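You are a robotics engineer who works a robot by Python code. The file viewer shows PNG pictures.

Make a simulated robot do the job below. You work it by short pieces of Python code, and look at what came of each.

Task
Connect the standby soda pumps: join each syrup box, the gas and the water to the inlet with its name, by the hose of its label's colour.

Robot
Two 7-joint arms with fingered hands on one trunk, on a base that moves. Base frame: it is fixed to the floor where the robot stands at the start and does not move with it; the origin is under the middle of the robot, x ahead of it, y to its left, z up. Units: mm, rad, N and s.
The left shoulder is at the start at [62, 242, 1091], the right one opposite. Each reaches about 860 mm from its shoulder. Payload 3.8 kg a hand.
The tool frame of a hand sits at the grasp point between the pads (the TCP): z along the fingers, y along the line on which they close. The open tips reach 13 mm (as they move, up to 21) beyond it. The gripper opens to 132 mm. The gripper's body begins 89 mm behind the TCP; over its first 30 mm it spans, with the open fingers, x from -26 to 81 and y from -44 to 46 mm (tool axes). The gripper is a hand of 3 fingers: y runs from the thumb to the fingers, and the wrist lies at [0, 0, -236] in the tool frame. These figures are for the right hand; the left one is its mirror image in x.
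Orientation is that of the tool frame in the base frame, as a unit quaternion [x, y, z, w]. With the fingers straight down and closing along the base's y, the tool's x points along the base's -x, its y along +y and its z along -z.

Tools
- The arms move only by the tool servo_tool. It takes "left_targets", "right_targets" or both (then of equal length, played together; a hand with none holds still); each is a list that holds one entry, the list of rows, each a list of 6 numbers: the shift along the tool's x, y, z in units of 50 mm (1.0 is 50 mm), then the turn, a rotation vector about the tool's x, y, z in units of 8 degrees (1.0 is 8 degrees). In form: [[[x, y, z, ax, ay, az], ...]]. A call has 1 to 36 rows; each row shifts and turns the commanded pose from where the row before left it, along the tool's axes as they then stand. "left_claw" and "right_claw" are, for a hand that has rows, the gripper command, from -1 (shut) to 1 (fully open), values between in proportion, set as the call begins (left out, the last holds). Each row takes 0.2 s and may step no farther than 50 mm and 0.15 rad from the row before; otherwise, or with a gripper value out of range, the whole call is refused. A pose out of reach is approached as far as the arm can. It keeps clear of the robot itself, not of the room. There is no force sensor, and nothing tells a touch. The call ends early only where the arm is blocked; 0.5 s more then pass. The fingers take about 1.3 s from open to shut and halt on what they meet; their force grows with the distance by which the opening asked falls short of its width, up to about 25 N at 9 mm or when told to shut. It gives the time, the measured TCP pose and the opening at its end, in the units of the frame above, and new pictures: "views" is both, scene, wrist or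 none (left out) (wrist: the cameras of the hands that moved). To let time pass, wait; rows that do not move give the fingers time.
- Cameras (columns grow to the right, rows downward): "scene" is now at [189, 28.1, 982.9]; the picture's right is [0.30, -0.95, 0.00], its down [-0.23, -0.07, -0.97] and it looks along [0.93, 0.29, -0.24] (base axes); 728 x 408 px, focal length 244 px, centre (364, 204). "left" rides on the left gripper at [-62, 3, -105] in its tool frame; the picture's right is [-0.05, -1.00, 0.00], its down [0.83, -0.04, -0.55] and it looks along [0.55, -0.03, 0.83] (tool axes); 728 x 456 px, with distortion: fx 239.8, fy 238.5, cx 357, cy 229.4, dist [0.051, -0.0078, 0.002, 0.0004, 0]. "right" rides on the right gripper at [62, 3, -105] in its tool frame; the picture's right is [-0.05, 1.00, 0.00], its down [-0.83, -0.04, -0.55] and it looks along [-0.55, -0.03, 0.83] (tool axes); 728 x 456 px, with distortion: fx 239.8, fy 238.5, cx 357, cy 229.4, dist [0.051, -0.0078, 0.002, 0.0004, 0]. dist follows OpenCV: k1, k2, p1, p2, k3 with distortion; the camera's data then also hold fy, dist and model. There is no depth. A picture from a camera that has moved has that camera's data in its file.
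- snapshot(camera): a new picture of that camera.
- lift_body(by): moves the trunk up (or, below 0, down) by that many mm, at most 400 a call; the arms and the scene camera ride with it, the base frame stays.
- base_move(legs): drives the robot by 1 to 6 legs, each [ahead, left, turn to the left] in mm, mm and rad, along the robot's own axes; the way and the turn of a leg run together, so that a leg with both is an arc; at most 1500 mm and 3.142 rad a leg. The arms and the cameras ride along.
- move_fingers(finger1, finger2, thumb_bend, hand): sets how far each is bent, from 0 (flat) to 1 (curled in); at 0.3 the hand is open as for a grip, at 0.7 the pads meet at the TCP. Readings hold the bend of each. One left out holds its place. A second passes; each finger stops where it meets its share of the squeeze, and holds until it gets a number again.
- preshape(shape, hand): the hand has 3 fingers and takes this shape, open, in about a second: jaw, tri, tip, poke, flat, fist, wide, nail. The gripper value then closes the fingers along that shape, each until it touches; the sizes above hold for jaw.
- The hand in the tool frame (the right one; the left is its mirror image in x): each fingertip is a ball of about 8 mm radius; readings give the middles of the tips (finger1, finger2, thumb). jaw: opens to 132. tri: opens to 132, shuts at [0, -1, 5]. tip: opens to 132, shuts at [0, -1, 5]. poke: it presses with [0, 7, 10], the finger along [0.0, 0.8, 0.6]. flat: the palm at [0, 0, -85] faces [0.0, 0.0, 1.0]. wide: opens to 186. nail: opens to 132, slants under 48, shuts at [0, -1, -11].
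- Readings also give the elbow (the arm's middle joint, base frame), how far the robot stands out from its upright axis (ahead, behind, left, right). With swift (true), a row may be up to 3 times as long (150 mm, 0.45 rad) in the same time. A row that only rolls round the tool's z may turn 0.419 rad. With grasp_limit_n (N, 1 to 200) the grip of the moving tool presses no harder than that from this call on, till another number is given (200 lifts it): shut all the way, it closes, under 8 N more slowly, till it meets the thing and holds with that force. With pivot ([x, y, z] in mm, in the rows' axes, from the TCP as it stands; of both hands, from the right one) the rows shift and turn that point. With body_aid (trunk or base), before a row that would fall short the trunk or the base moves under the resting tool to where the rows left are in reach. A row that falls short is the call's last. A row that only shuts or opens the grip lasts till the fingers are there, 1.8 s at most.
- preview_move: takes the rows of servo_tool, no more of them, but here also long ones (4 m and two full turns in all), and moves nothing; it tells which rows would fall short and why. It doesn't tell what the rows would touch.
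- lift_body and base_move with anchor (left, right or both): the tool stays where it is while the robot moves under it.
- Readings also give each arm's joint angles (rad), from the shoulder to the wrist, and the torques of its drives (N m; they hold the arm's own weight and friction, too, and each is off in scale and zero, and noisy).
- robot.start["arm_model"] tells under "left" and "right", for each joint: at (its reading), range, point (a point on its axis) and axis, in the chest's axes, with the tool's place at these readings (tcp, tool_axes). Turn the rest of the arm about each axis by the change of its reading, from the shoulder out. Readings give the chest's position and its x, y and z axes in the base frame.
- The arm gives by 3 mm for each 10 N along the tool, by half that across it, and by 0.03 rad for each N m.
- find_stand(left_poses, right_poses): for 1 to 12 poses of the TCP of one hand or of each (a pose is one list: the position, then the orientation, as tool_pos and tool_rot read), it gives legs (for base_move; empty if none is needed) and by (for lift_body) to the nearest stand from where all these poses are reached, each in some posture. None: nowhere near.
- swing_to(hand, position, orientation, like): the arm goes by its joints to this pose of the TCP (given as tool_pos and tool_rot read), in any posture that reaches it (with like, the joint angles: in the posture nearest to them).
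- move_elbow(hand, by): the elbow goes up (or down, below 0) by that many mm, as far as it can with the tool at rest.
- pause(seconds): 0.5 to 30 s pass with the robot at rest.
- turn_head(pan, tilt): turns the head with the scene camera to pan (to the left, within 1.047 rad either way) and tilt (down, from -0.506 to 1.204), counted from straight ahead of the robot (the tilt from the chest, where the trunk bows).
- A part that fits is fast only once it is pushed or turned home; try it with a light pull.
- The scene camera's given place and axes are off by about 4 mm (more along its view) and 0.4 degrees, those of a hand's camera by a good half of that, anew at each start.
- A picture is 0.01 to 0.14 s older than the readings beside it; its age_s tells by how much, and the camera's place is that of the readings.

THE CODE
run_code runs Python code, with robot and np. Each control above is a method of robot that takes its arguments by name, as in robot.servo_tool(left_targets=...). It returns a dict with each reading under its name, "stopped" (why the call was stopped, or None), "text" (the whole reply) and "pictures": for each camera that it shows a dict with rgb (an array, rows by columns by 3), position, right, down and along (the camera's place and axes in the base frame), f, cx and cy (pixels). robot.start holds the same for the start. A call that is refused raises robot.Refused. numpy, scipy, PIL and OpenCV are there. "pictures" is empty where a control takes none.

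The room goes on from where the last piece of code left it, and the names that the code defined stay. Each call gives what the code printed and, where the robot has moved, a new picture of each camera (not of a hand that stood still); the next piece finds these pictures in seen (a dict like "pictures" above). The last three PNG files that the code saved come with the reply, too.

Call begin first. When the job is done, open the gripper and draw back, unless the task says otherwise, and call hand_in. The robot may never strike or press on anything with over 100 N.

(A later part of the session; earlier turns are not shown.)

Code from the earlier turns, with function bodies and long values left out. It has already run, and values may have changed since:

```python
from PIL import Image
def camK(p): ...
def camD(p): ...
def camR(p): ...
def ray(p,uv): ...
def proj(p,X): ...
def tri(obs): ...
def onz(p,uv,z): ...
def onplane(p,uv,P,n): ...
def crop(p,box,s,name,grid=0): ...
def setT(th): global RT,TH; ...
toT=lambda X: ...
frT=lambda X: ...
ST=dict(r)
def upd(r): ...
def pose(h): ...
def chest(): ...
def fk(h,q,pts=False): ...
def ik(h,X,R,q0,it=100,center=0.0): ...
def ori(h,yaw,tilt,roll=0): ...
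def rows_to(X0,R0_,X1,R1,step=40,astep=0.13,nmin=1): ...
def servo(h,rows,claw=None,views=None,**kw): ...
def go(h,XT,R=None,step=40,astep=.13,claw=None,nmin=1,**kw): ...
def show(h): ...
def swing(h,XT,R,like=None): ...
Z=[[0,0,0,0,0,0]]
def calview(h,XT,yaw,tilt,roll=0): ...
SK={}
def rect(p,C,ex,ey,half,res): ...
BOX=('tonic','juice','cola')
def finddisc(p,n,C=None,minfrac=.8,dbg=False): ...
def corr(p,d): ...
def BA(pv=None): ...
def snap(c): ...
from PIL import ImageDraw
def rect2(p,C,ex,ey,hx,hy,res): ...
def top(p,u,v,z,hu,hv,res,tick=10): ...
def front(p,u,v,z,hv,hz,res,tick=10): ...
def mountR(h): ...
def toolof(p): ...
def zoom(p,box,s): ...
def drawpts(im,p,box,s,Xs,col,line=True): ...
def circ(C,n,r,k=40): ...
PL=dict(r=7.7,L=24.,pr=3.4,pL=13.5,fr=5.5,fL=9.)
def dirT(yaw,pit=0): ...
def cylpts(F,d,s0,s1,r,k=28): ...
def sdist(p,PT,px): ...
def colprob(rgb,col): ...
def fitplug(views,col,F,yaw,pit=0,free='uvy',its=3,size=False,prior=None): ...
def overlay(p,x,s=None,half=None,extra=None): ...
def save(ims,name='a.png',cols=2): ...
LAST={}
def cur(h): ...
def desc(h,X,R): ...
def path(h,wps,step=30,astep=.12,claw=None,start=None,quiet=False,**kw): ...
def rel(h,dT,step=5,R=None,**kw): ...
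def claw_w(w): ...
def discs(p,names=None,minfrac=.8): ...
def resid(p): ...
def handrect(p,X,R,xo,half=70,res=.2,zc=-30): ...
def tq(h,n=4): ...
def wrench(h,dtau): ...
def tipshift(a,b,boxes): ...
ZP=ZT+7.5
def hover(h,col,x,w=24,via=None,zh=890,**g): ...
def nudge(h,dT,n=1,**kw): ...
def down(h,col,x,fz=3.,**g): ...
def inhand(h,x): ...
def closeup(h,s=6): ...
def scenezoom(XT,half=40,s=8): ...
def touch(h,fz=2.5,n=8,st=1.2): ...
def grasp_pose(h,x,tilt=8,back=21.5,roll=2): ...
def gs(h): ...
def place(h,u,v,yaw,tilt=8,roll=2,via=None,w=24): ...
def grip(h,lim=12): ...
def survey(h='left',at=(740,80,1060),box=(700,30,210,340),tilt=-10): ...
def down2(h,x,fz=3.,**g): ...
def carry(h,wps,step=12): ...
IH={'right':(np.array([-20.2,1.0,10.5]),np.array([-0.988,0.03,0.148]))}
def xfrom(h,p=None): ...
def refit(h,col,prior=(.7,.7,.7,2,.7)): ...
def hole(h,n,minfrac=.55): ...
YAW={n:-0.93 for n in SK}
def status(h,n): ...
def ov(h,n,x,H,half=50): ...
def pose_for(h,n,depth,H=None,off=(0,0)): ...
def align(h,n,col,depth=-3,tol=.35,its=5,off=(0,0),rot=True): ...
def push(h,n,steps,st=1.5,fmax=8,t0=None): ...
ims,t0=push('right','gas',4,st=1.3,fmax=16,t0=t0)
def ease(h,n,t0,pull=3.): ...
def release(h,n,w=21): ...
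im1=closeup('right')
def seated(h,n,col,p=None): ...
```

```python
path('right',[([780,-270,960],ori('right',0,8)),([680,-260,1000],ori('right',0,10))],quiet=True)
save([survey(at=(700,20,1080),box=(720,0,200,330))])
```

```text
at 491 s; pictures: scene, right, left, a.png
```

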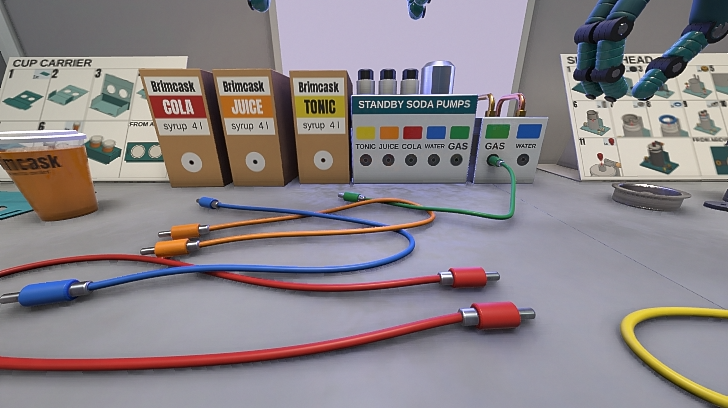

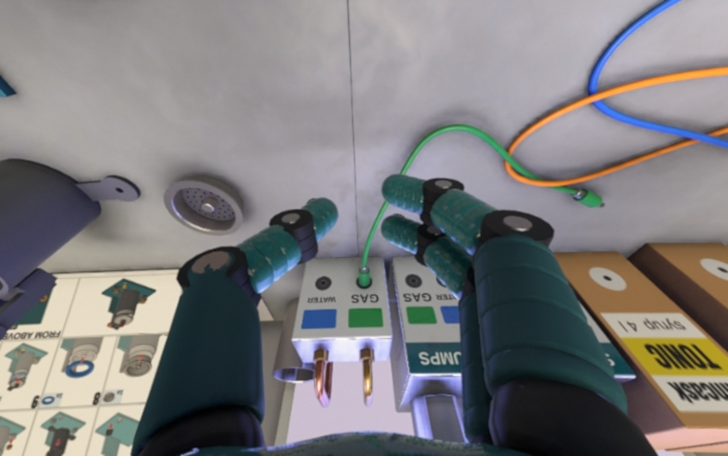

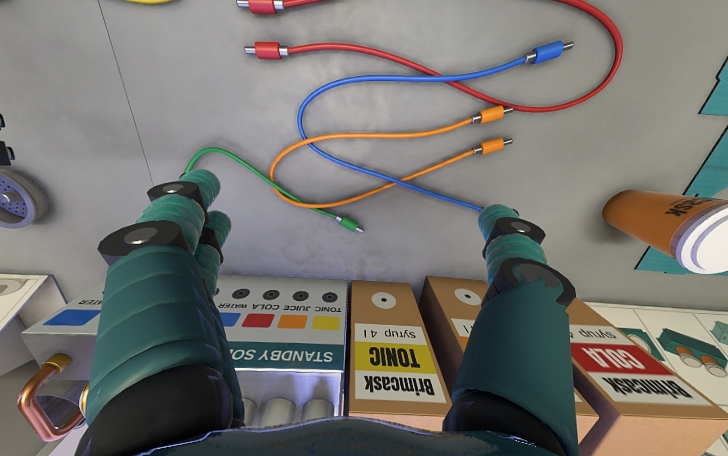

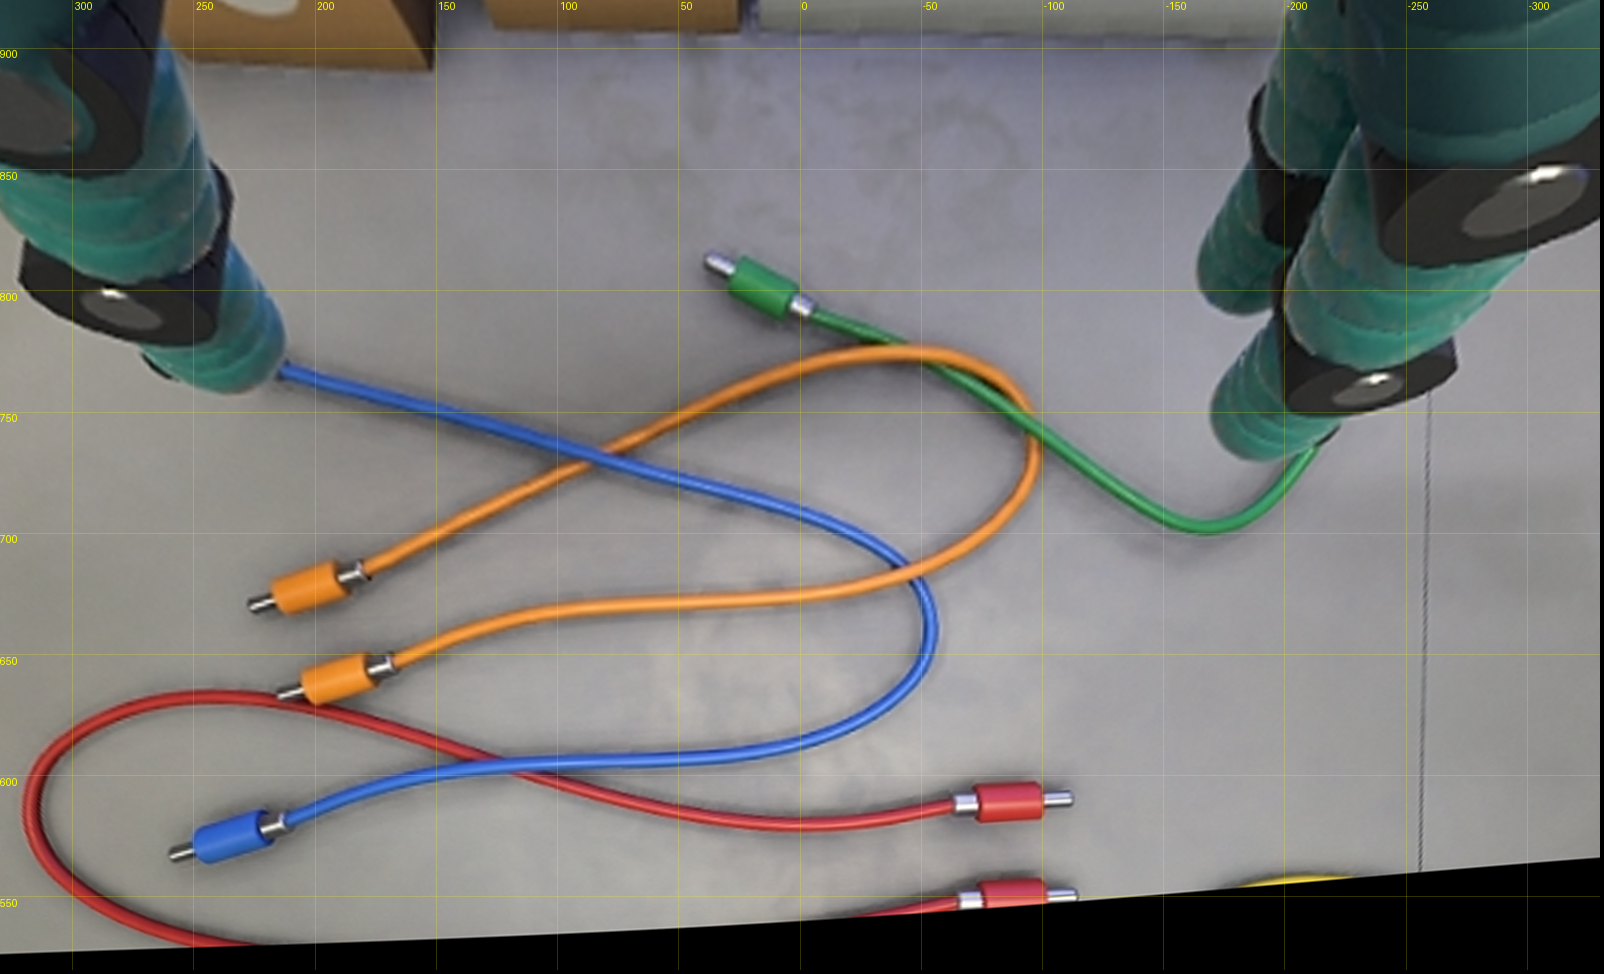

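```python
xb=hover('left','blue',[781,247,ZP,66,0],w=24,tilt=0,back=20,roll=0,via=[([740,180,980],ori('left',45,0))])
save([overlay(LAST['left'],xb)])
```

```text
left T [773.9 228.1 891.8] yaw 65.8 tilt -0.1 roll 0.0 w 23.1 err [ 1.  -0.7  1.8] q [1.958, 1.197, -1.518, 1.646, 1.756, -1.408, 0.435]
plug [781.3 248.1 848.9  64.7   0. ]
at 495 s; pictures: scene, left, a.png
```

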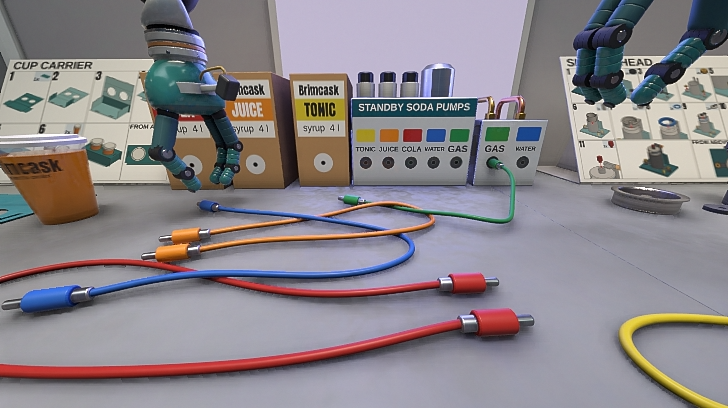

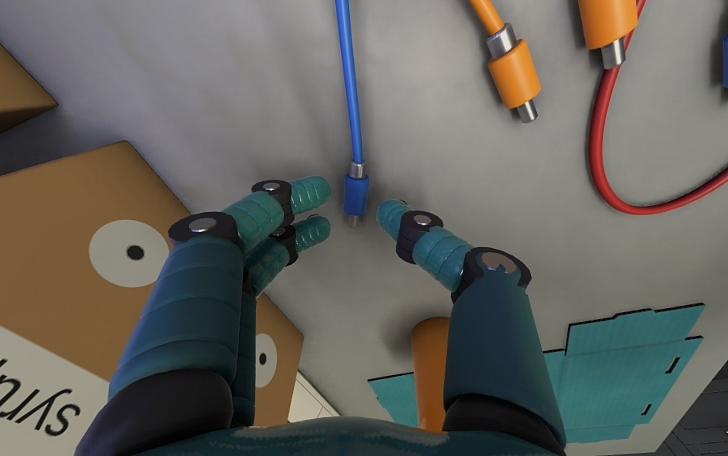

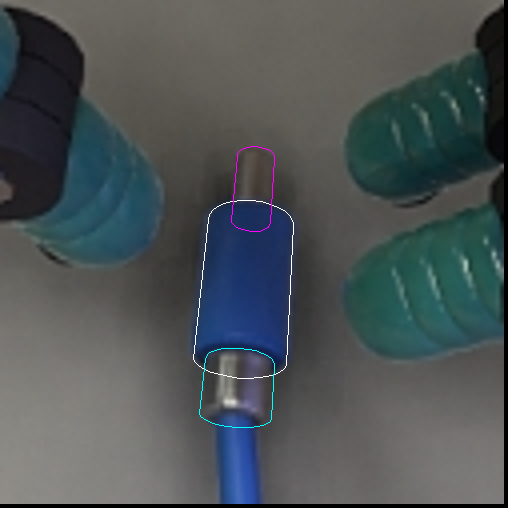

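```python
xb=down('left','blue',xb,tilt=0,back=20,roll=0)
ok=grip('left',10)
if ok: ims=carry('left',[([750,170,878],72,0),([725,100,876],78,0),([708,40,874],80,0)],step=10)
save(ims,cols=3)
```

```text
plug [780.8 249.  848.9  64.5   0. ]
  z 857.4 [-0.1 -0.1  0. ]
  z 855.1 [0.  0.1 0.1]
  z 854.1 [-0.1  0.2  1.2]
  z 853.8 [ 0.7 -0.   4.2]
left T [772.8 228.9 853.8] yaw 64.6 tilt 0.3 roll -0.2 w 24.6 target [772.3 230.9 854.6]
grip ('w 11.3', array([ 12.3,  13.1, -13.7]), array([5.1, 5.6, 4.7]), [0.67, 0.67, 0.67]) -> ('w 10.5', array([ 12.3,  14.5, -13.7]), array([5.1, 5.7, 4.7]), [0.67, 0.67, 0.67])
left T [750.2 170.  878.3] yaw 71.9 tilt -0.4 roll 0.0 w 10.5 [ 12.3  12.2 -13.7]
left T [725.   99.  875.7] yaw 77.7 tilt 0.1 roll 0.1 w 10.5 [ 12.3  12.2 -13.7]
left T [711.8  39.5 874.4] yaw 80.4 tilt 0.1 roll -0.1 w 10.5 [ 12.3  12.2 -13.7]
at 522 s; pictures: scene, left, a.png
```

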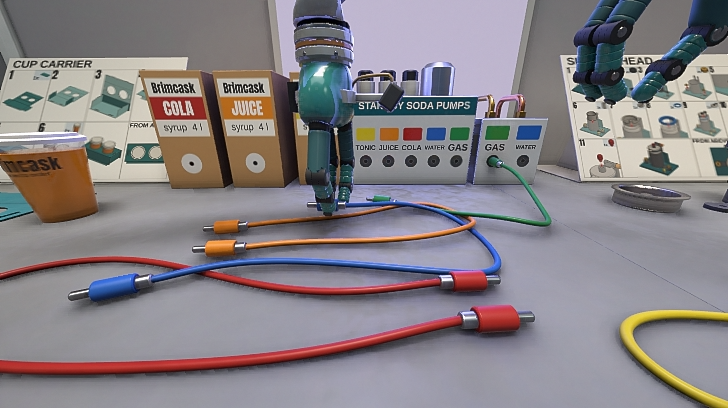

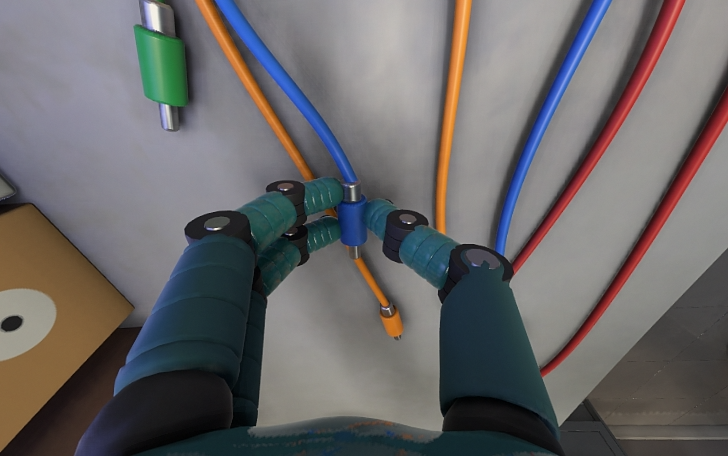

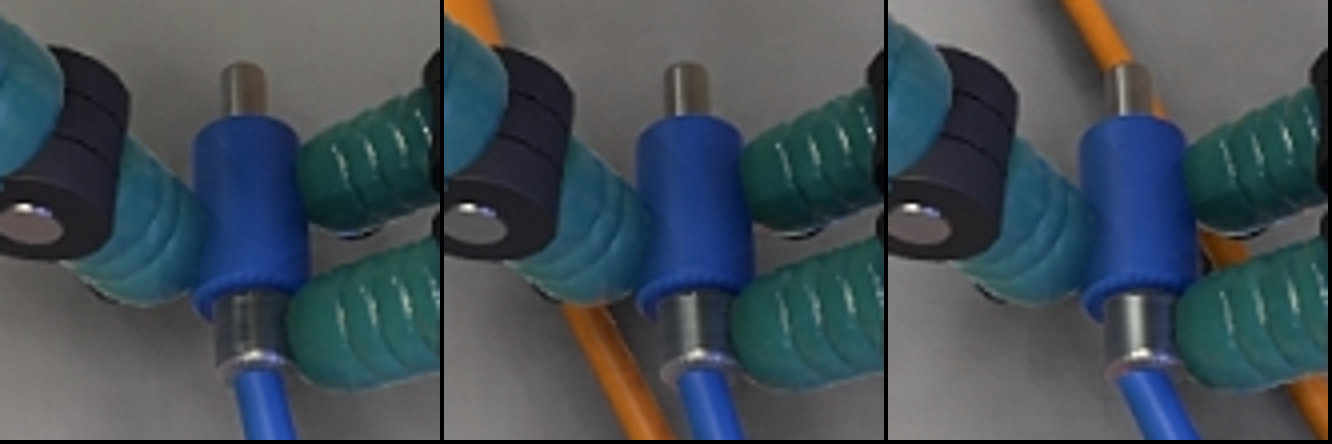

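```python
path('right',[([740,-200,1040],ori('right',0,-12))],quiet=True)
save([top(LAST['right'],720,-60,ZP,190,270,.34,50)])
```

```text
at 524 s; pictures: scene, right, a.png
```

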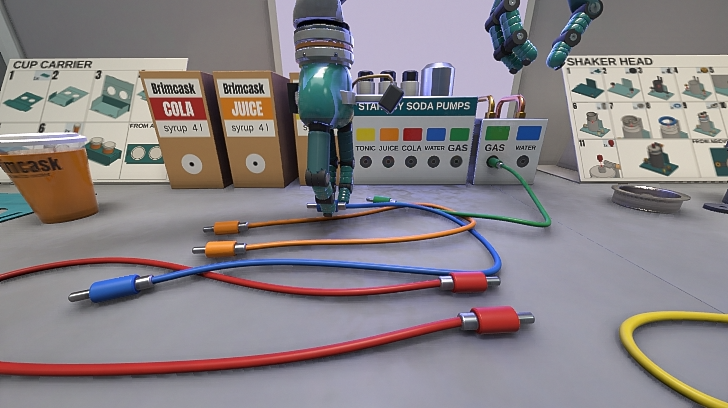

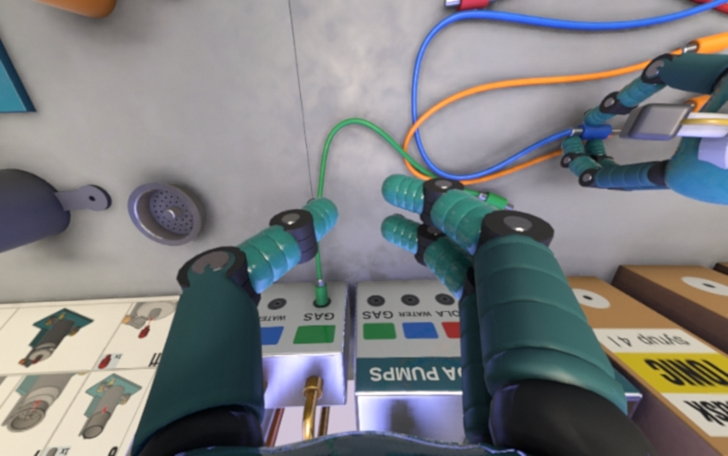

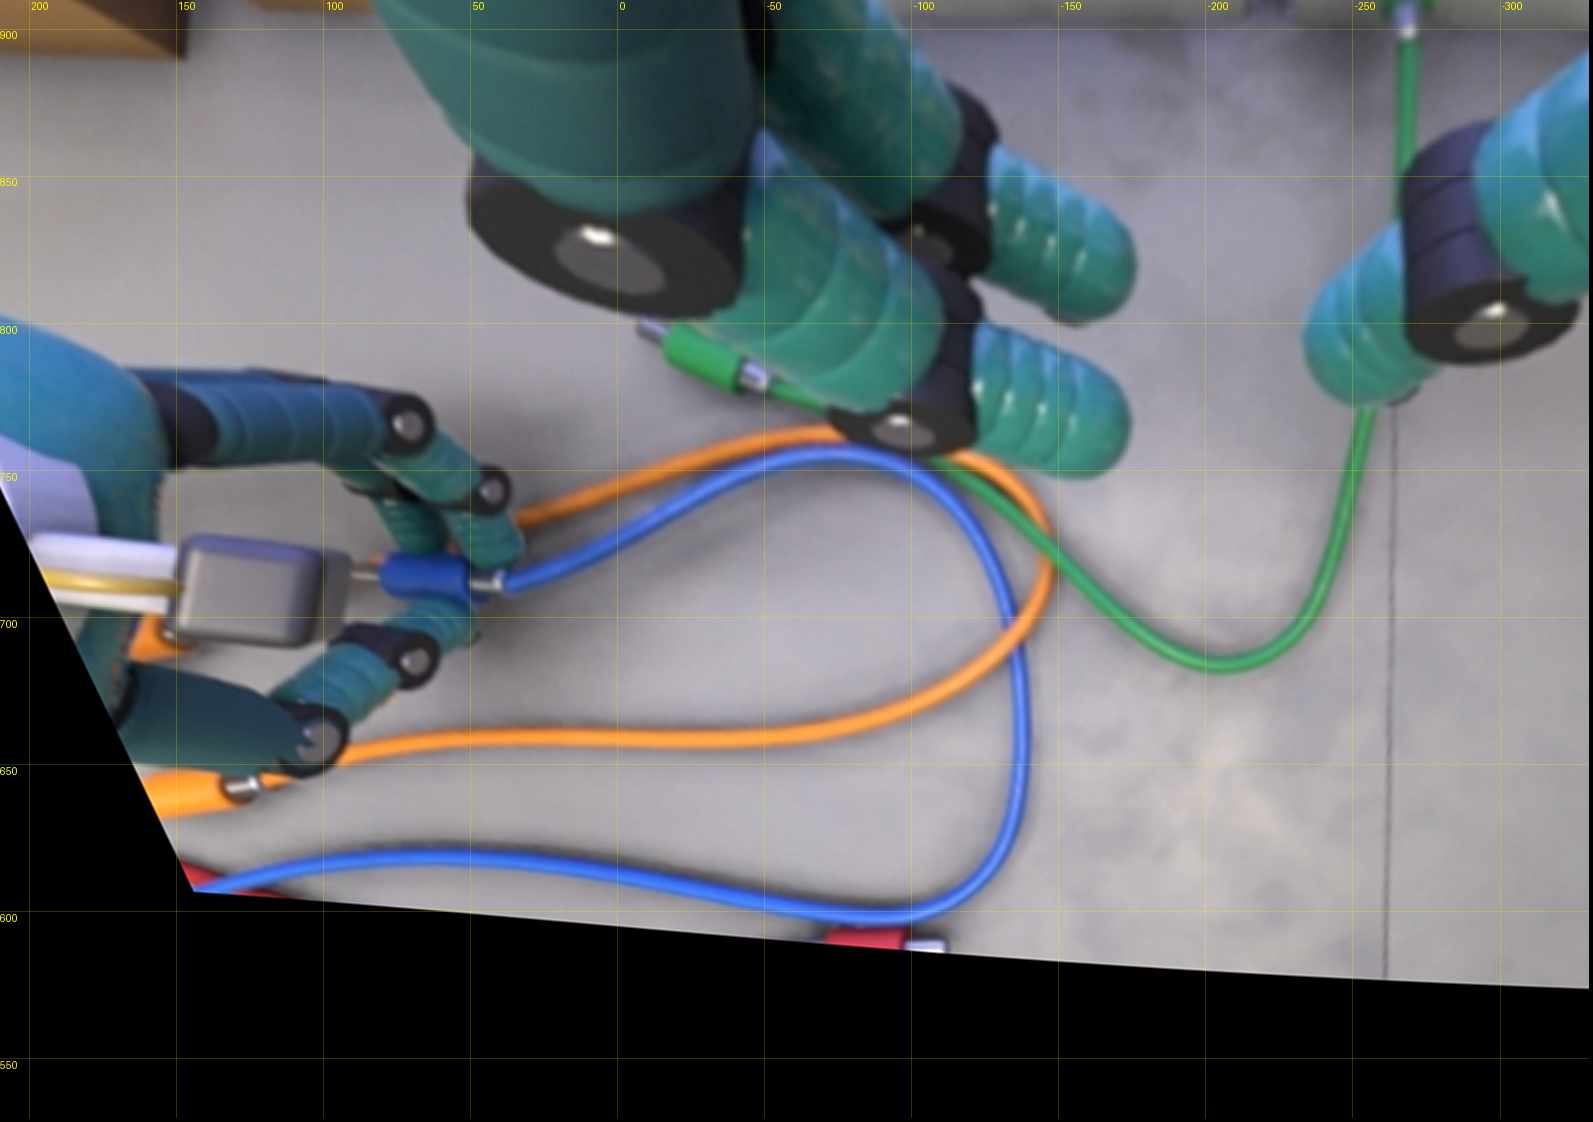

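```python
path('right',[([680,-260,1000],ori('right',0,10))],quiet=True)
place('left',688,25,76,tilt=0,roll=0,w=21)
save([survey(at=(700,20,1080),box=(720,0,200,330))])
```

```text
left T [684.3  26.6 856.8] yaw 75.8 tilt -0.0 roll 0.0 w 10.4 err [-3.7  1.6 -0.3] q [2.037, 0.785, -1.529, 1.815, 1.677, -1.353, 1.204]
at 536 s; pictures: scene, right, left, a.png
```

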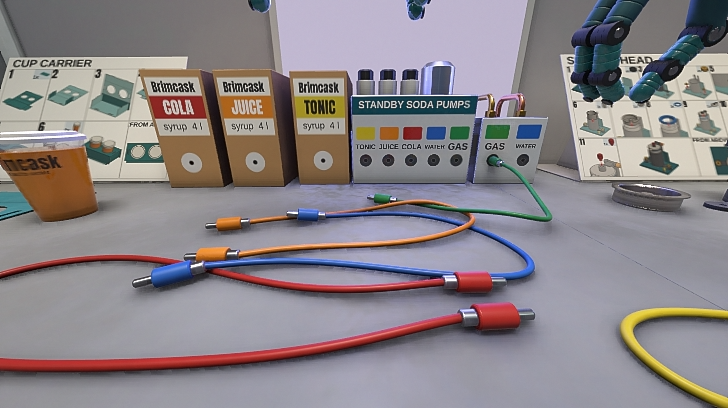

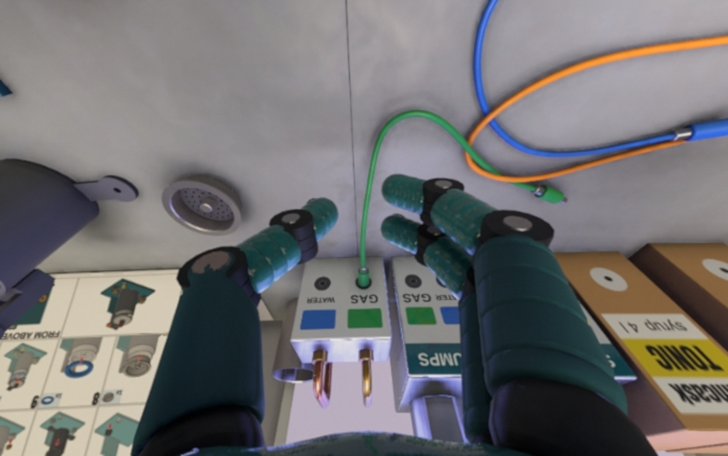

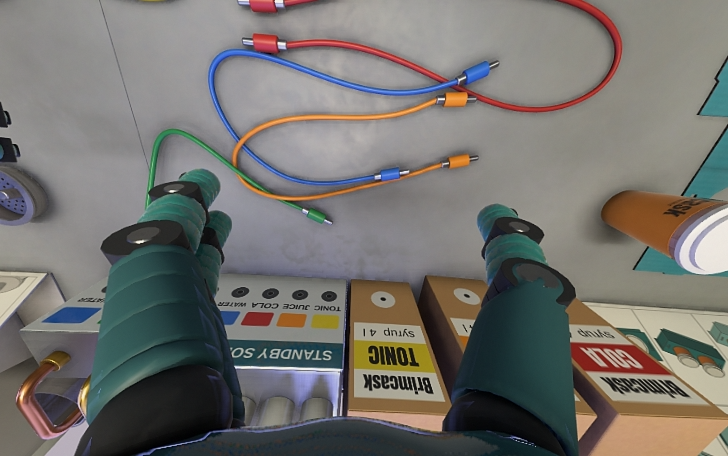

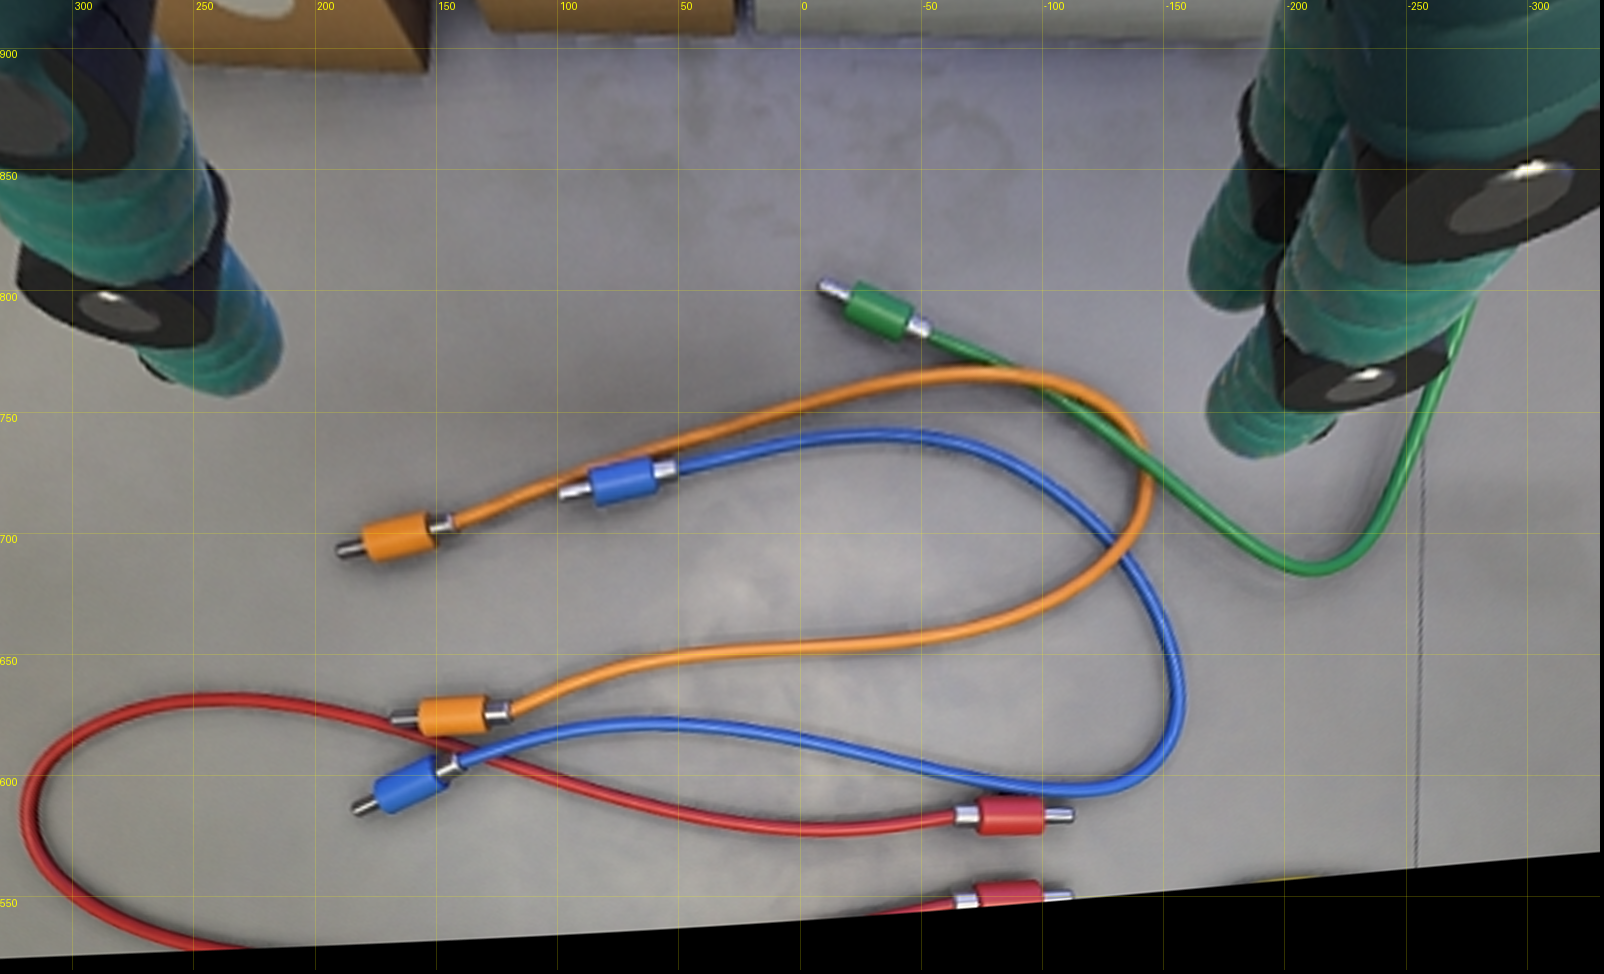

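```python
xo=fitplug([LAST['left']],'orange',[696,178,ZP],101);print(xo)
path('left',[([660,330,1060],ori('left',0,10))],claw=claw_w(24),quiet=True)
xo=hover('right','orange',xo,w=24,tilt=6,roll=1.5,via=[([700,0,980],ori('right',60,6))])
save([overlay(LAST['right'],xo)])
```

```text
[695.658 178.087 848.9   102.623   0.      7.5    26.   ]
right T [699.8 155.9 890.7] yaw 102.5 tilt 6.3 roll 1.7 w 24.1 err [-0.8 -0.8  0.7] q [2.025, 0.267, -1.262, 1.213, 1.641, -1.52, -1.991]
plug [695.8 177.8 848.9 103.5   0. ]
at 544 s; pictures: scene, right, left, a.png
```

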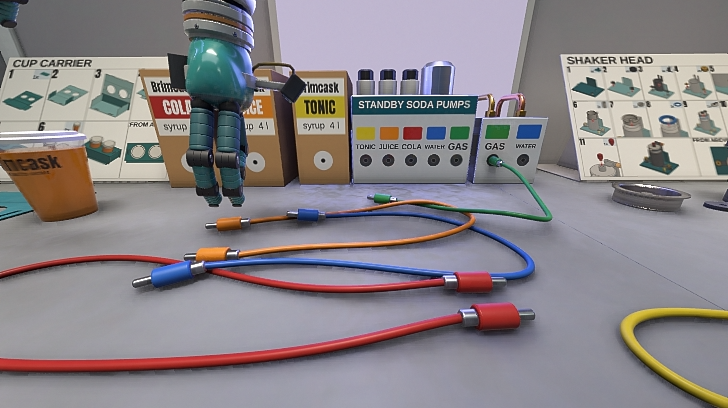

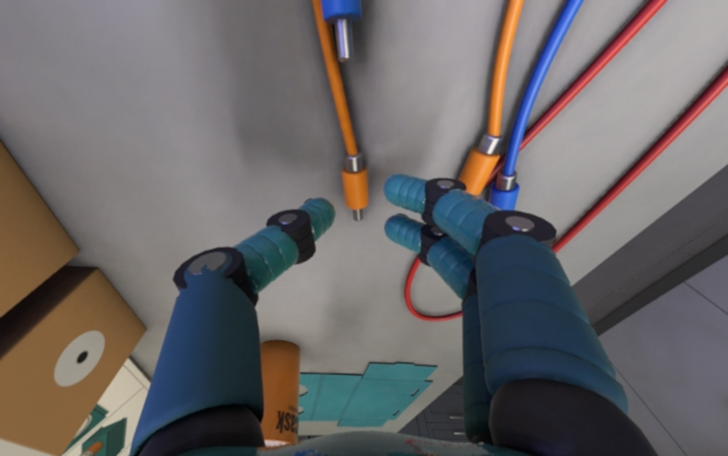

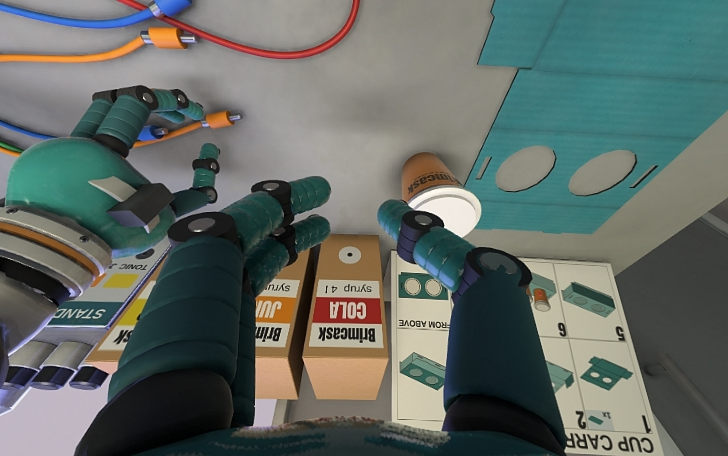

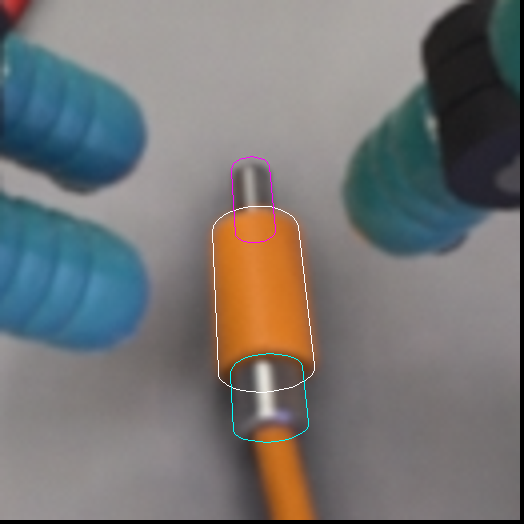

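```python
upd(robot.turn_head(pan=0.45,tilt=-0.1))
s=snap('scene');X,R=cur('right')
res=.25;hx,hz,zc=100,130,-110
im=Image.fromarray(rect2(s,toT(X+R@np.array([0,0,zc])),toT(R[:,0]),toT(R[:,2]),hx,hz,res));d=ImageDraw.Draw(im,'RGBA')
for x_ in range(-90,91,10):d.line([(hx+x_)/res,0,(hx+x_)/res,im.height],fill=(255,255,0,70));d.text(((hx+x_)/res+2,0),str(x_),fill=(255,0,0))
for z in range(-230,21,10):d.line([0,(z-zc+hz)/res,im.width,(z-zc+hz)/res],fill=(255,255,0,70));d.text((0,(z-zc+hz)/res),str(z),fill=(255,0,0))
im.save('a.png');print(R.T@(s['position']-X))
upd(robot.turn_head(pan=0,tilt=0.35));
```

```text
[  39.465  313.049 -112.213]
at 547 s; pictures: scene, a.png
```

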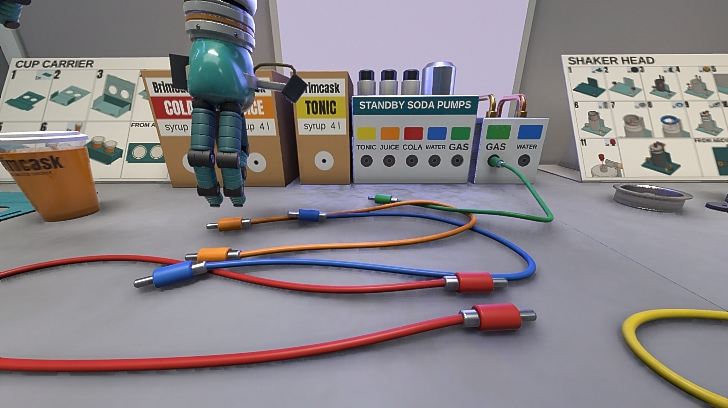

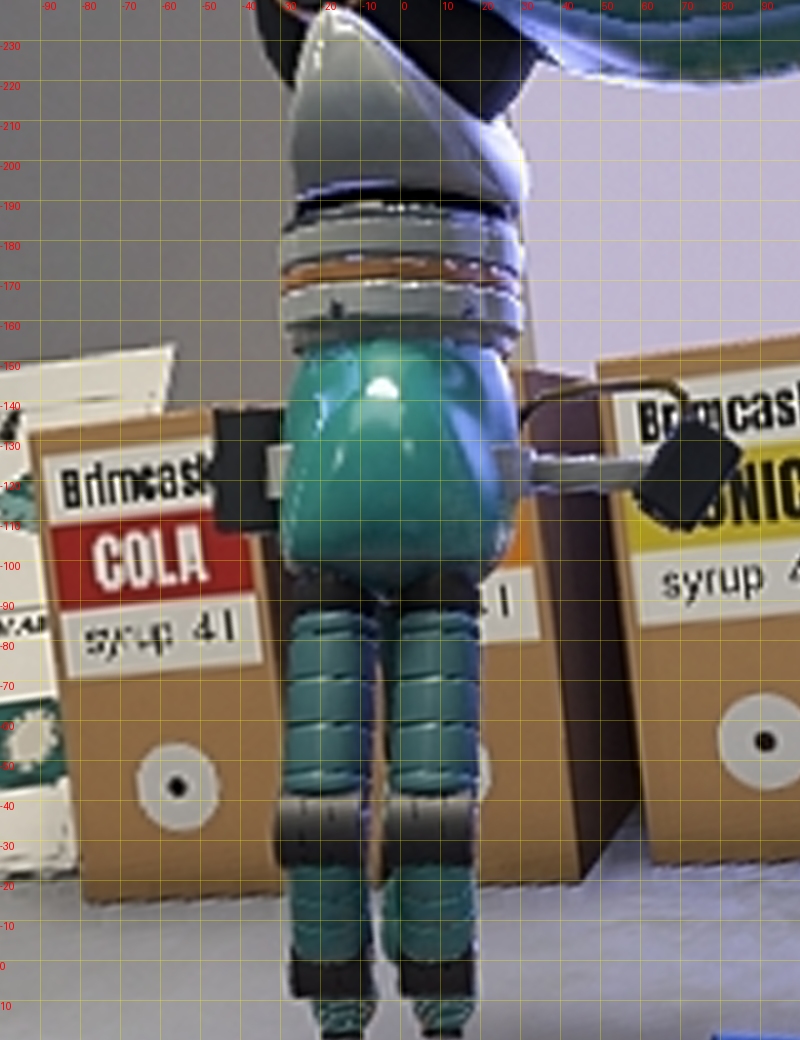

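```python
path('left',[([780,300,1050],ori('left',0,4)),([825,235,980],ori('left',-1,0)),([830,225,900],ori('left',-1,0),15),([842,225,900],None,4)])
nudge('left',[1.5,0,0]);t0=tq('left')
for i in range(8):
    X,R=nudge('left',[1.7,0,0]);F=wrench('left',tq('left',3)-t0);print('gap %.1f'%(896.3-toT(X)[0]),F.round(1))
    if F[0]<-2.2:break
z=scenezoom([880,225,1010],45,8)
nudge('left',[-25,0,0],3)
save([z])
```

```text
left T [839.5 226.5 900.6] yaw -1.3 tilt -0.0 roll -0.1 w 23.8 err [-2.5  1.5  0.6] q [1.943, 1.035, -1.424, 1.293, 1.728, -1.513, -0.911]
gap 51.4 [ 0.1  0.2 -0.1]
gap 50.0 [ 0.2 -0.  -0.1]
gap 49.1 [ 0.3 -0.1 -0.4]
gap 47.5 [-0.1 -0.1 -0.2]
gap 46.1 [ 0.3 -0.1 -0.5]
gap 43.4 [ 0.3 -0.2 -0.6]
gap 42.0 [ 0.3 -0.1 -0.7]
gap 39.8 [ 0.1 -0.2 -0.7]
at 577 s; pictures: scene, left, a.png
```

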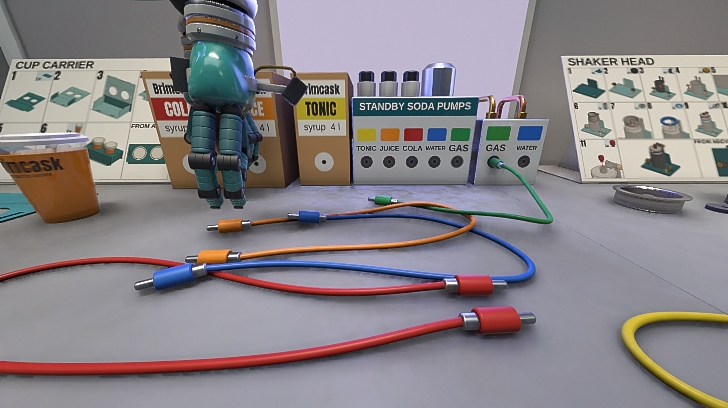

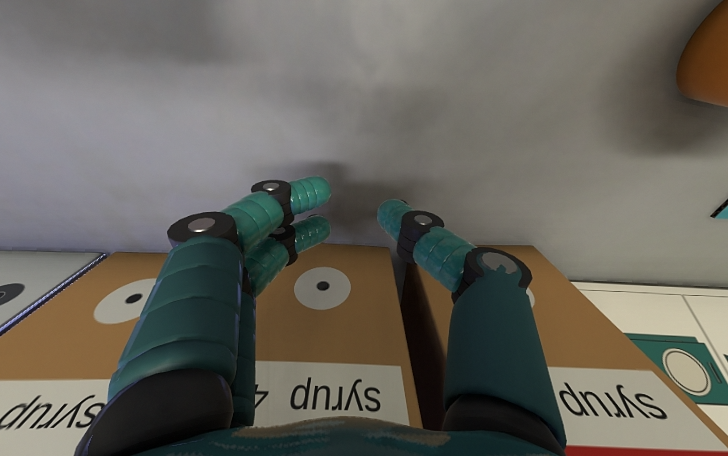

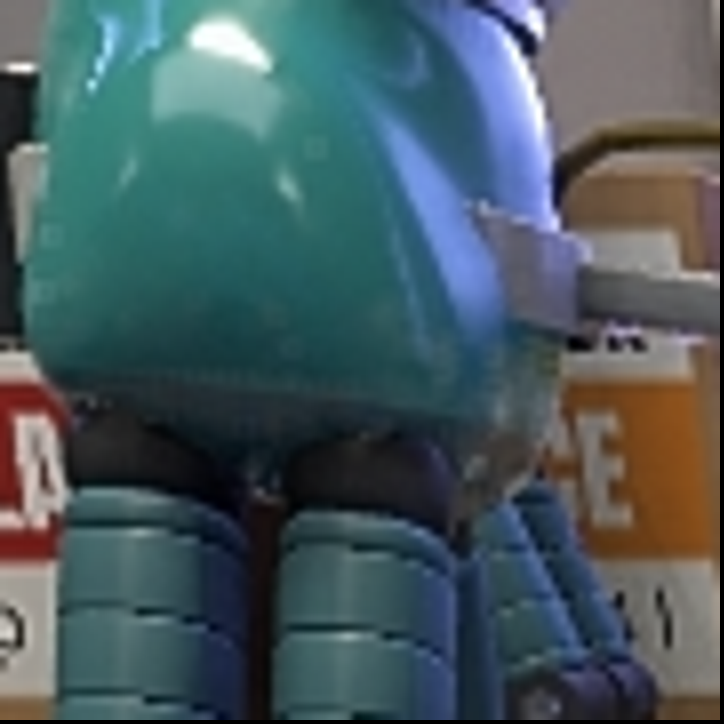

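```python
path('left',[([800,260,1000],ori('left',0,4)),([700,330,1070],ori('left',0,10))],quiet=True)
path('right',[([710,120,940],ori('right',90,6)),([800,-30,930],ori('right',10,7)),([850,-53,898],ori('right',-1,7),12),([866,-53,898],None,4)])
nudge('right',[1.5,0,0]);t0=tq('right')
for i in range(14):
    X,R=nudge('right',[1.7,0,0]);F=wrench('right',tq('right',2)-t0);g=909-toT(X)[0];print('gap %.1f z %.1f'%(g,toT(X)[2]),F.round(1))
    if F[0]<-2.2 or g<21.8:break
pl=snap('left');c=proj(pl,frT([900,-53,1010])).astype(int);print(c)
save([np.array(zoom(pl,(c[0]-60,c[1]-60,c[0]+60,c[1]+60),6))[::-1,::-1],scenezoom([900,-53,1010],45,8)])
nudge('right',[-25,0,0],3);
```

```text
right T [867.2 -53.9 900. ] yaw -1.0 tilt 7.1 roll -0.1 w 24.1 err [ 1.2 -0.9  2. ] q [1.969, 0.63, -1.311, 1.117, 1.524, -1.513, -0.639]
gap 40.1 z 901.8 [ 0.3  0.2 -0.2]
gap 37.5 z 901.2 [ 0.2  0.1 -0.4]
gap 36.3 z 900.6 [ 0.1 -0.1  0. ]
gap 34.9 z 900.4 [0.1 0.  0.1]
gap 34.2 z 901.4 [ 0.2  0.1 -0.1]
gap 31.8 z 900.4 [ 0.2 -0.  -0.1]
gap 29.9 z 900.8 [ 0.4  0.2 -0.5]
gap 27.9 z 901.6 [ 0.6  0.1 -0.6]
gap 27.1 z 901.1 [ 0.5  0.4 -0.4]
gap 24.4 z 900.5 [ 0.6  0.2 -0.4]
gap 22.7 z 900.0 [ 0.5  0.3 -0.5]
gap 21.5 z 899.9 [ 0.3  0.3 -0.5]
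[ 11 300]
at 614 s; pictures: scene, right, left, a.png
```

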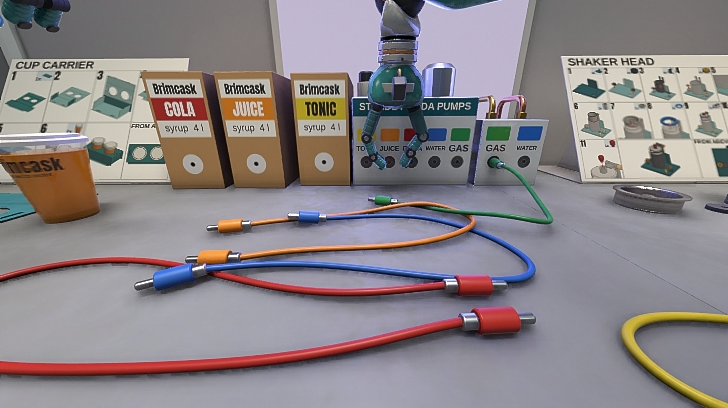

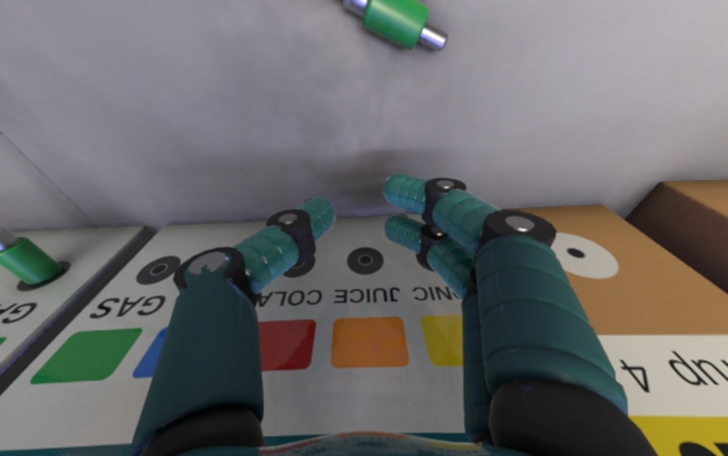

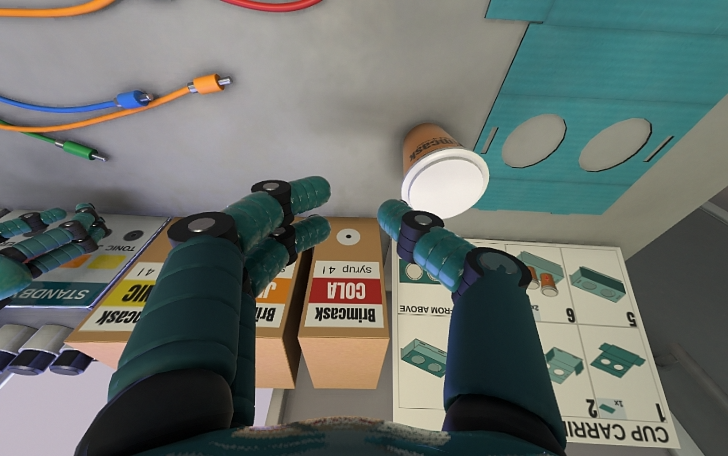

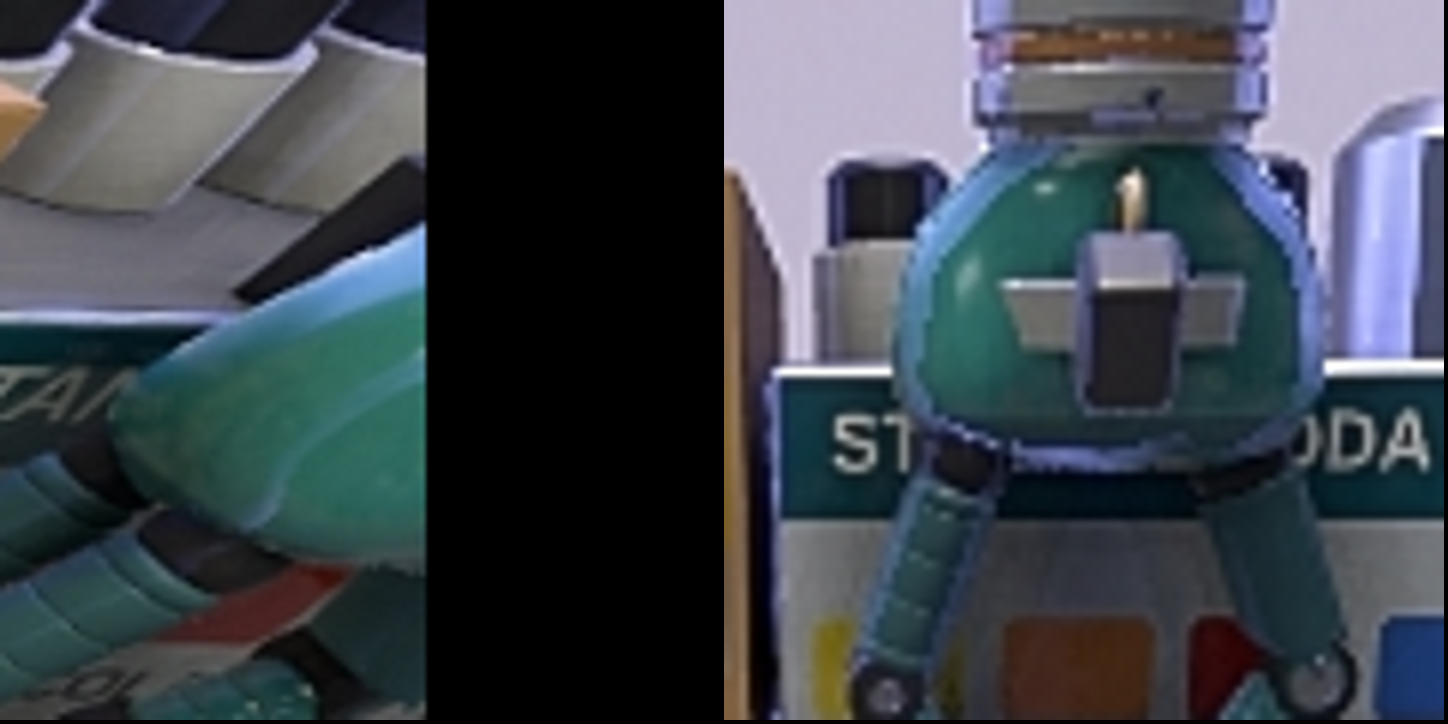

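```python
G7=dict(tilt=7,roll=1.5)
xo=hover('right','orange',xo,w=24,via=[([810,-30,935],ori('right',10,7)),([720,100,945],ori('right',85,7))],**G7)
xo=down('right','orange',xo,**G7)
def takeup(h,col,x,lim=11):
    servo(h,Z*3,claw=-1,grasp_limit_n=5);upd(robot.pause(seconds=.7))
    servo(h,Z*2,claw=-1,grasp_limit_n=lim);upd(robot.pause(seconds=.5));cur(h);a=gs(h)
    x2=fitplug([LAST[h]],col,[x[0],x[1],ZP],x[3]);IH[h]=inhand(h,x2);print('in hand',IH[h][0].round(1),IH[h][1].round(3))
    nudge(h,[0,0,14],4);print('grip',a,'->',gs(h));return ST[h+'_gripper_width']>8
ok=takeup('right','orange',xo);ims=[closeup('right',4)]
if ok:ims+=carry('right',[([710,150,910],100,7),([790,120,930],75,7)])
save(ims,cols=3)
```

```text
right T [701.7 156.5 887.7] yaw 103.6 tilt 6.7 roll 1.3 w 24.1 err [ 0.6  0.1 -2.3] q [2.012, 0.267, -1.258, 1.211, 1.627, -1.51, -2.014]
plug [695.1 178.3 848.9 103.5   0. ]
plug [694.4 179.4 848.9 103.4   0. ]
  z 856.9 [ 0.2 -0.3  0. ]
  z 855.5 [ 0.3 -0.5  0.4]
  z 856.6 [ 0.4 -0.5  3.6]
right T [702.4 156.2 856.6] yaw 103.2 tilt 7.1 roll 1.4 w 24.8 target [699.7 158.  855.3]
in hand [-21.   -1.1   9.2] [-0.99  -0.074  0.122]
grip ('w 11.2', array([ 11.8,  12.2, -14.1]), array([5.3, 4.2, 2.3]), [0.68, 0.67, 0.66]) -> ('w 10.9', array([ 11.8,  12.2, -14.1]), array([5.3, 4.2, 2.3]), [0.68, 0.67, 0.66])
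right T [709.5 151.9 909.7] yaw 100.1 tilt 6.9 roll 0.0 w 10.9 [ 11.8  12.2 -14.1]
right T [790.5 119.2 932.7] yaw 75.3 tilt 7.1 roll -0.4 w 10.9 [ 11.8  12.2 -14.1]
at 643 s; pictures: scene, right, a.png
```

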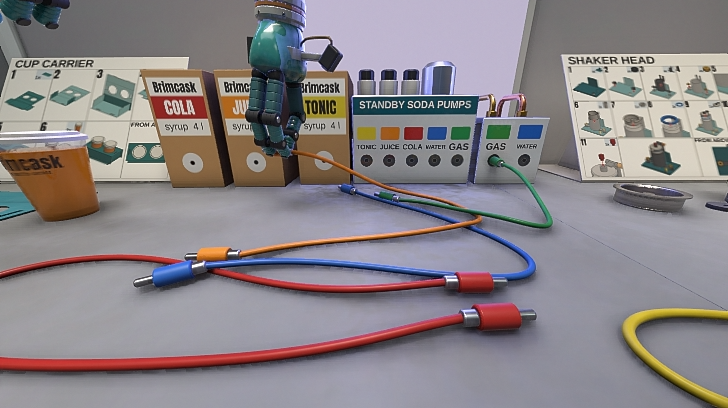

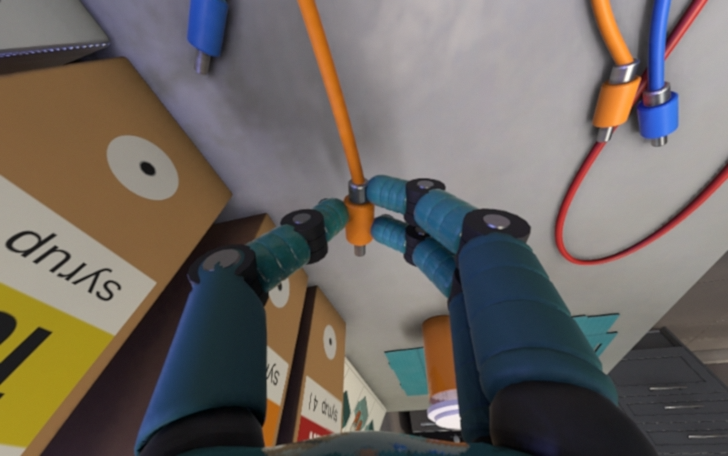

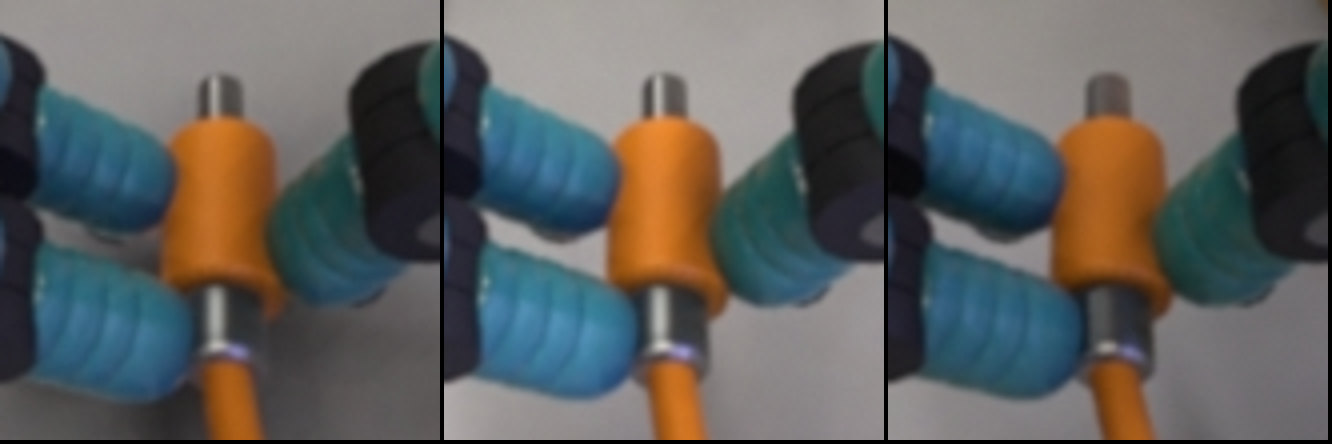

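```python
s=snap('scene')
path('left',[([620,200,1080],ori('left',-20,5)),([640,30,1060],ori('left',-45,0))],claw=claw_w(24),quiet=True)
save([top(LAST['left'],740,-50,ZP,190,270,.34,50)]);save([np.array(zoom(s,(250,130,580,300),5))],'b.png')
```

```text
at 646 s; pictures: scene, left, a.png, b.png
```

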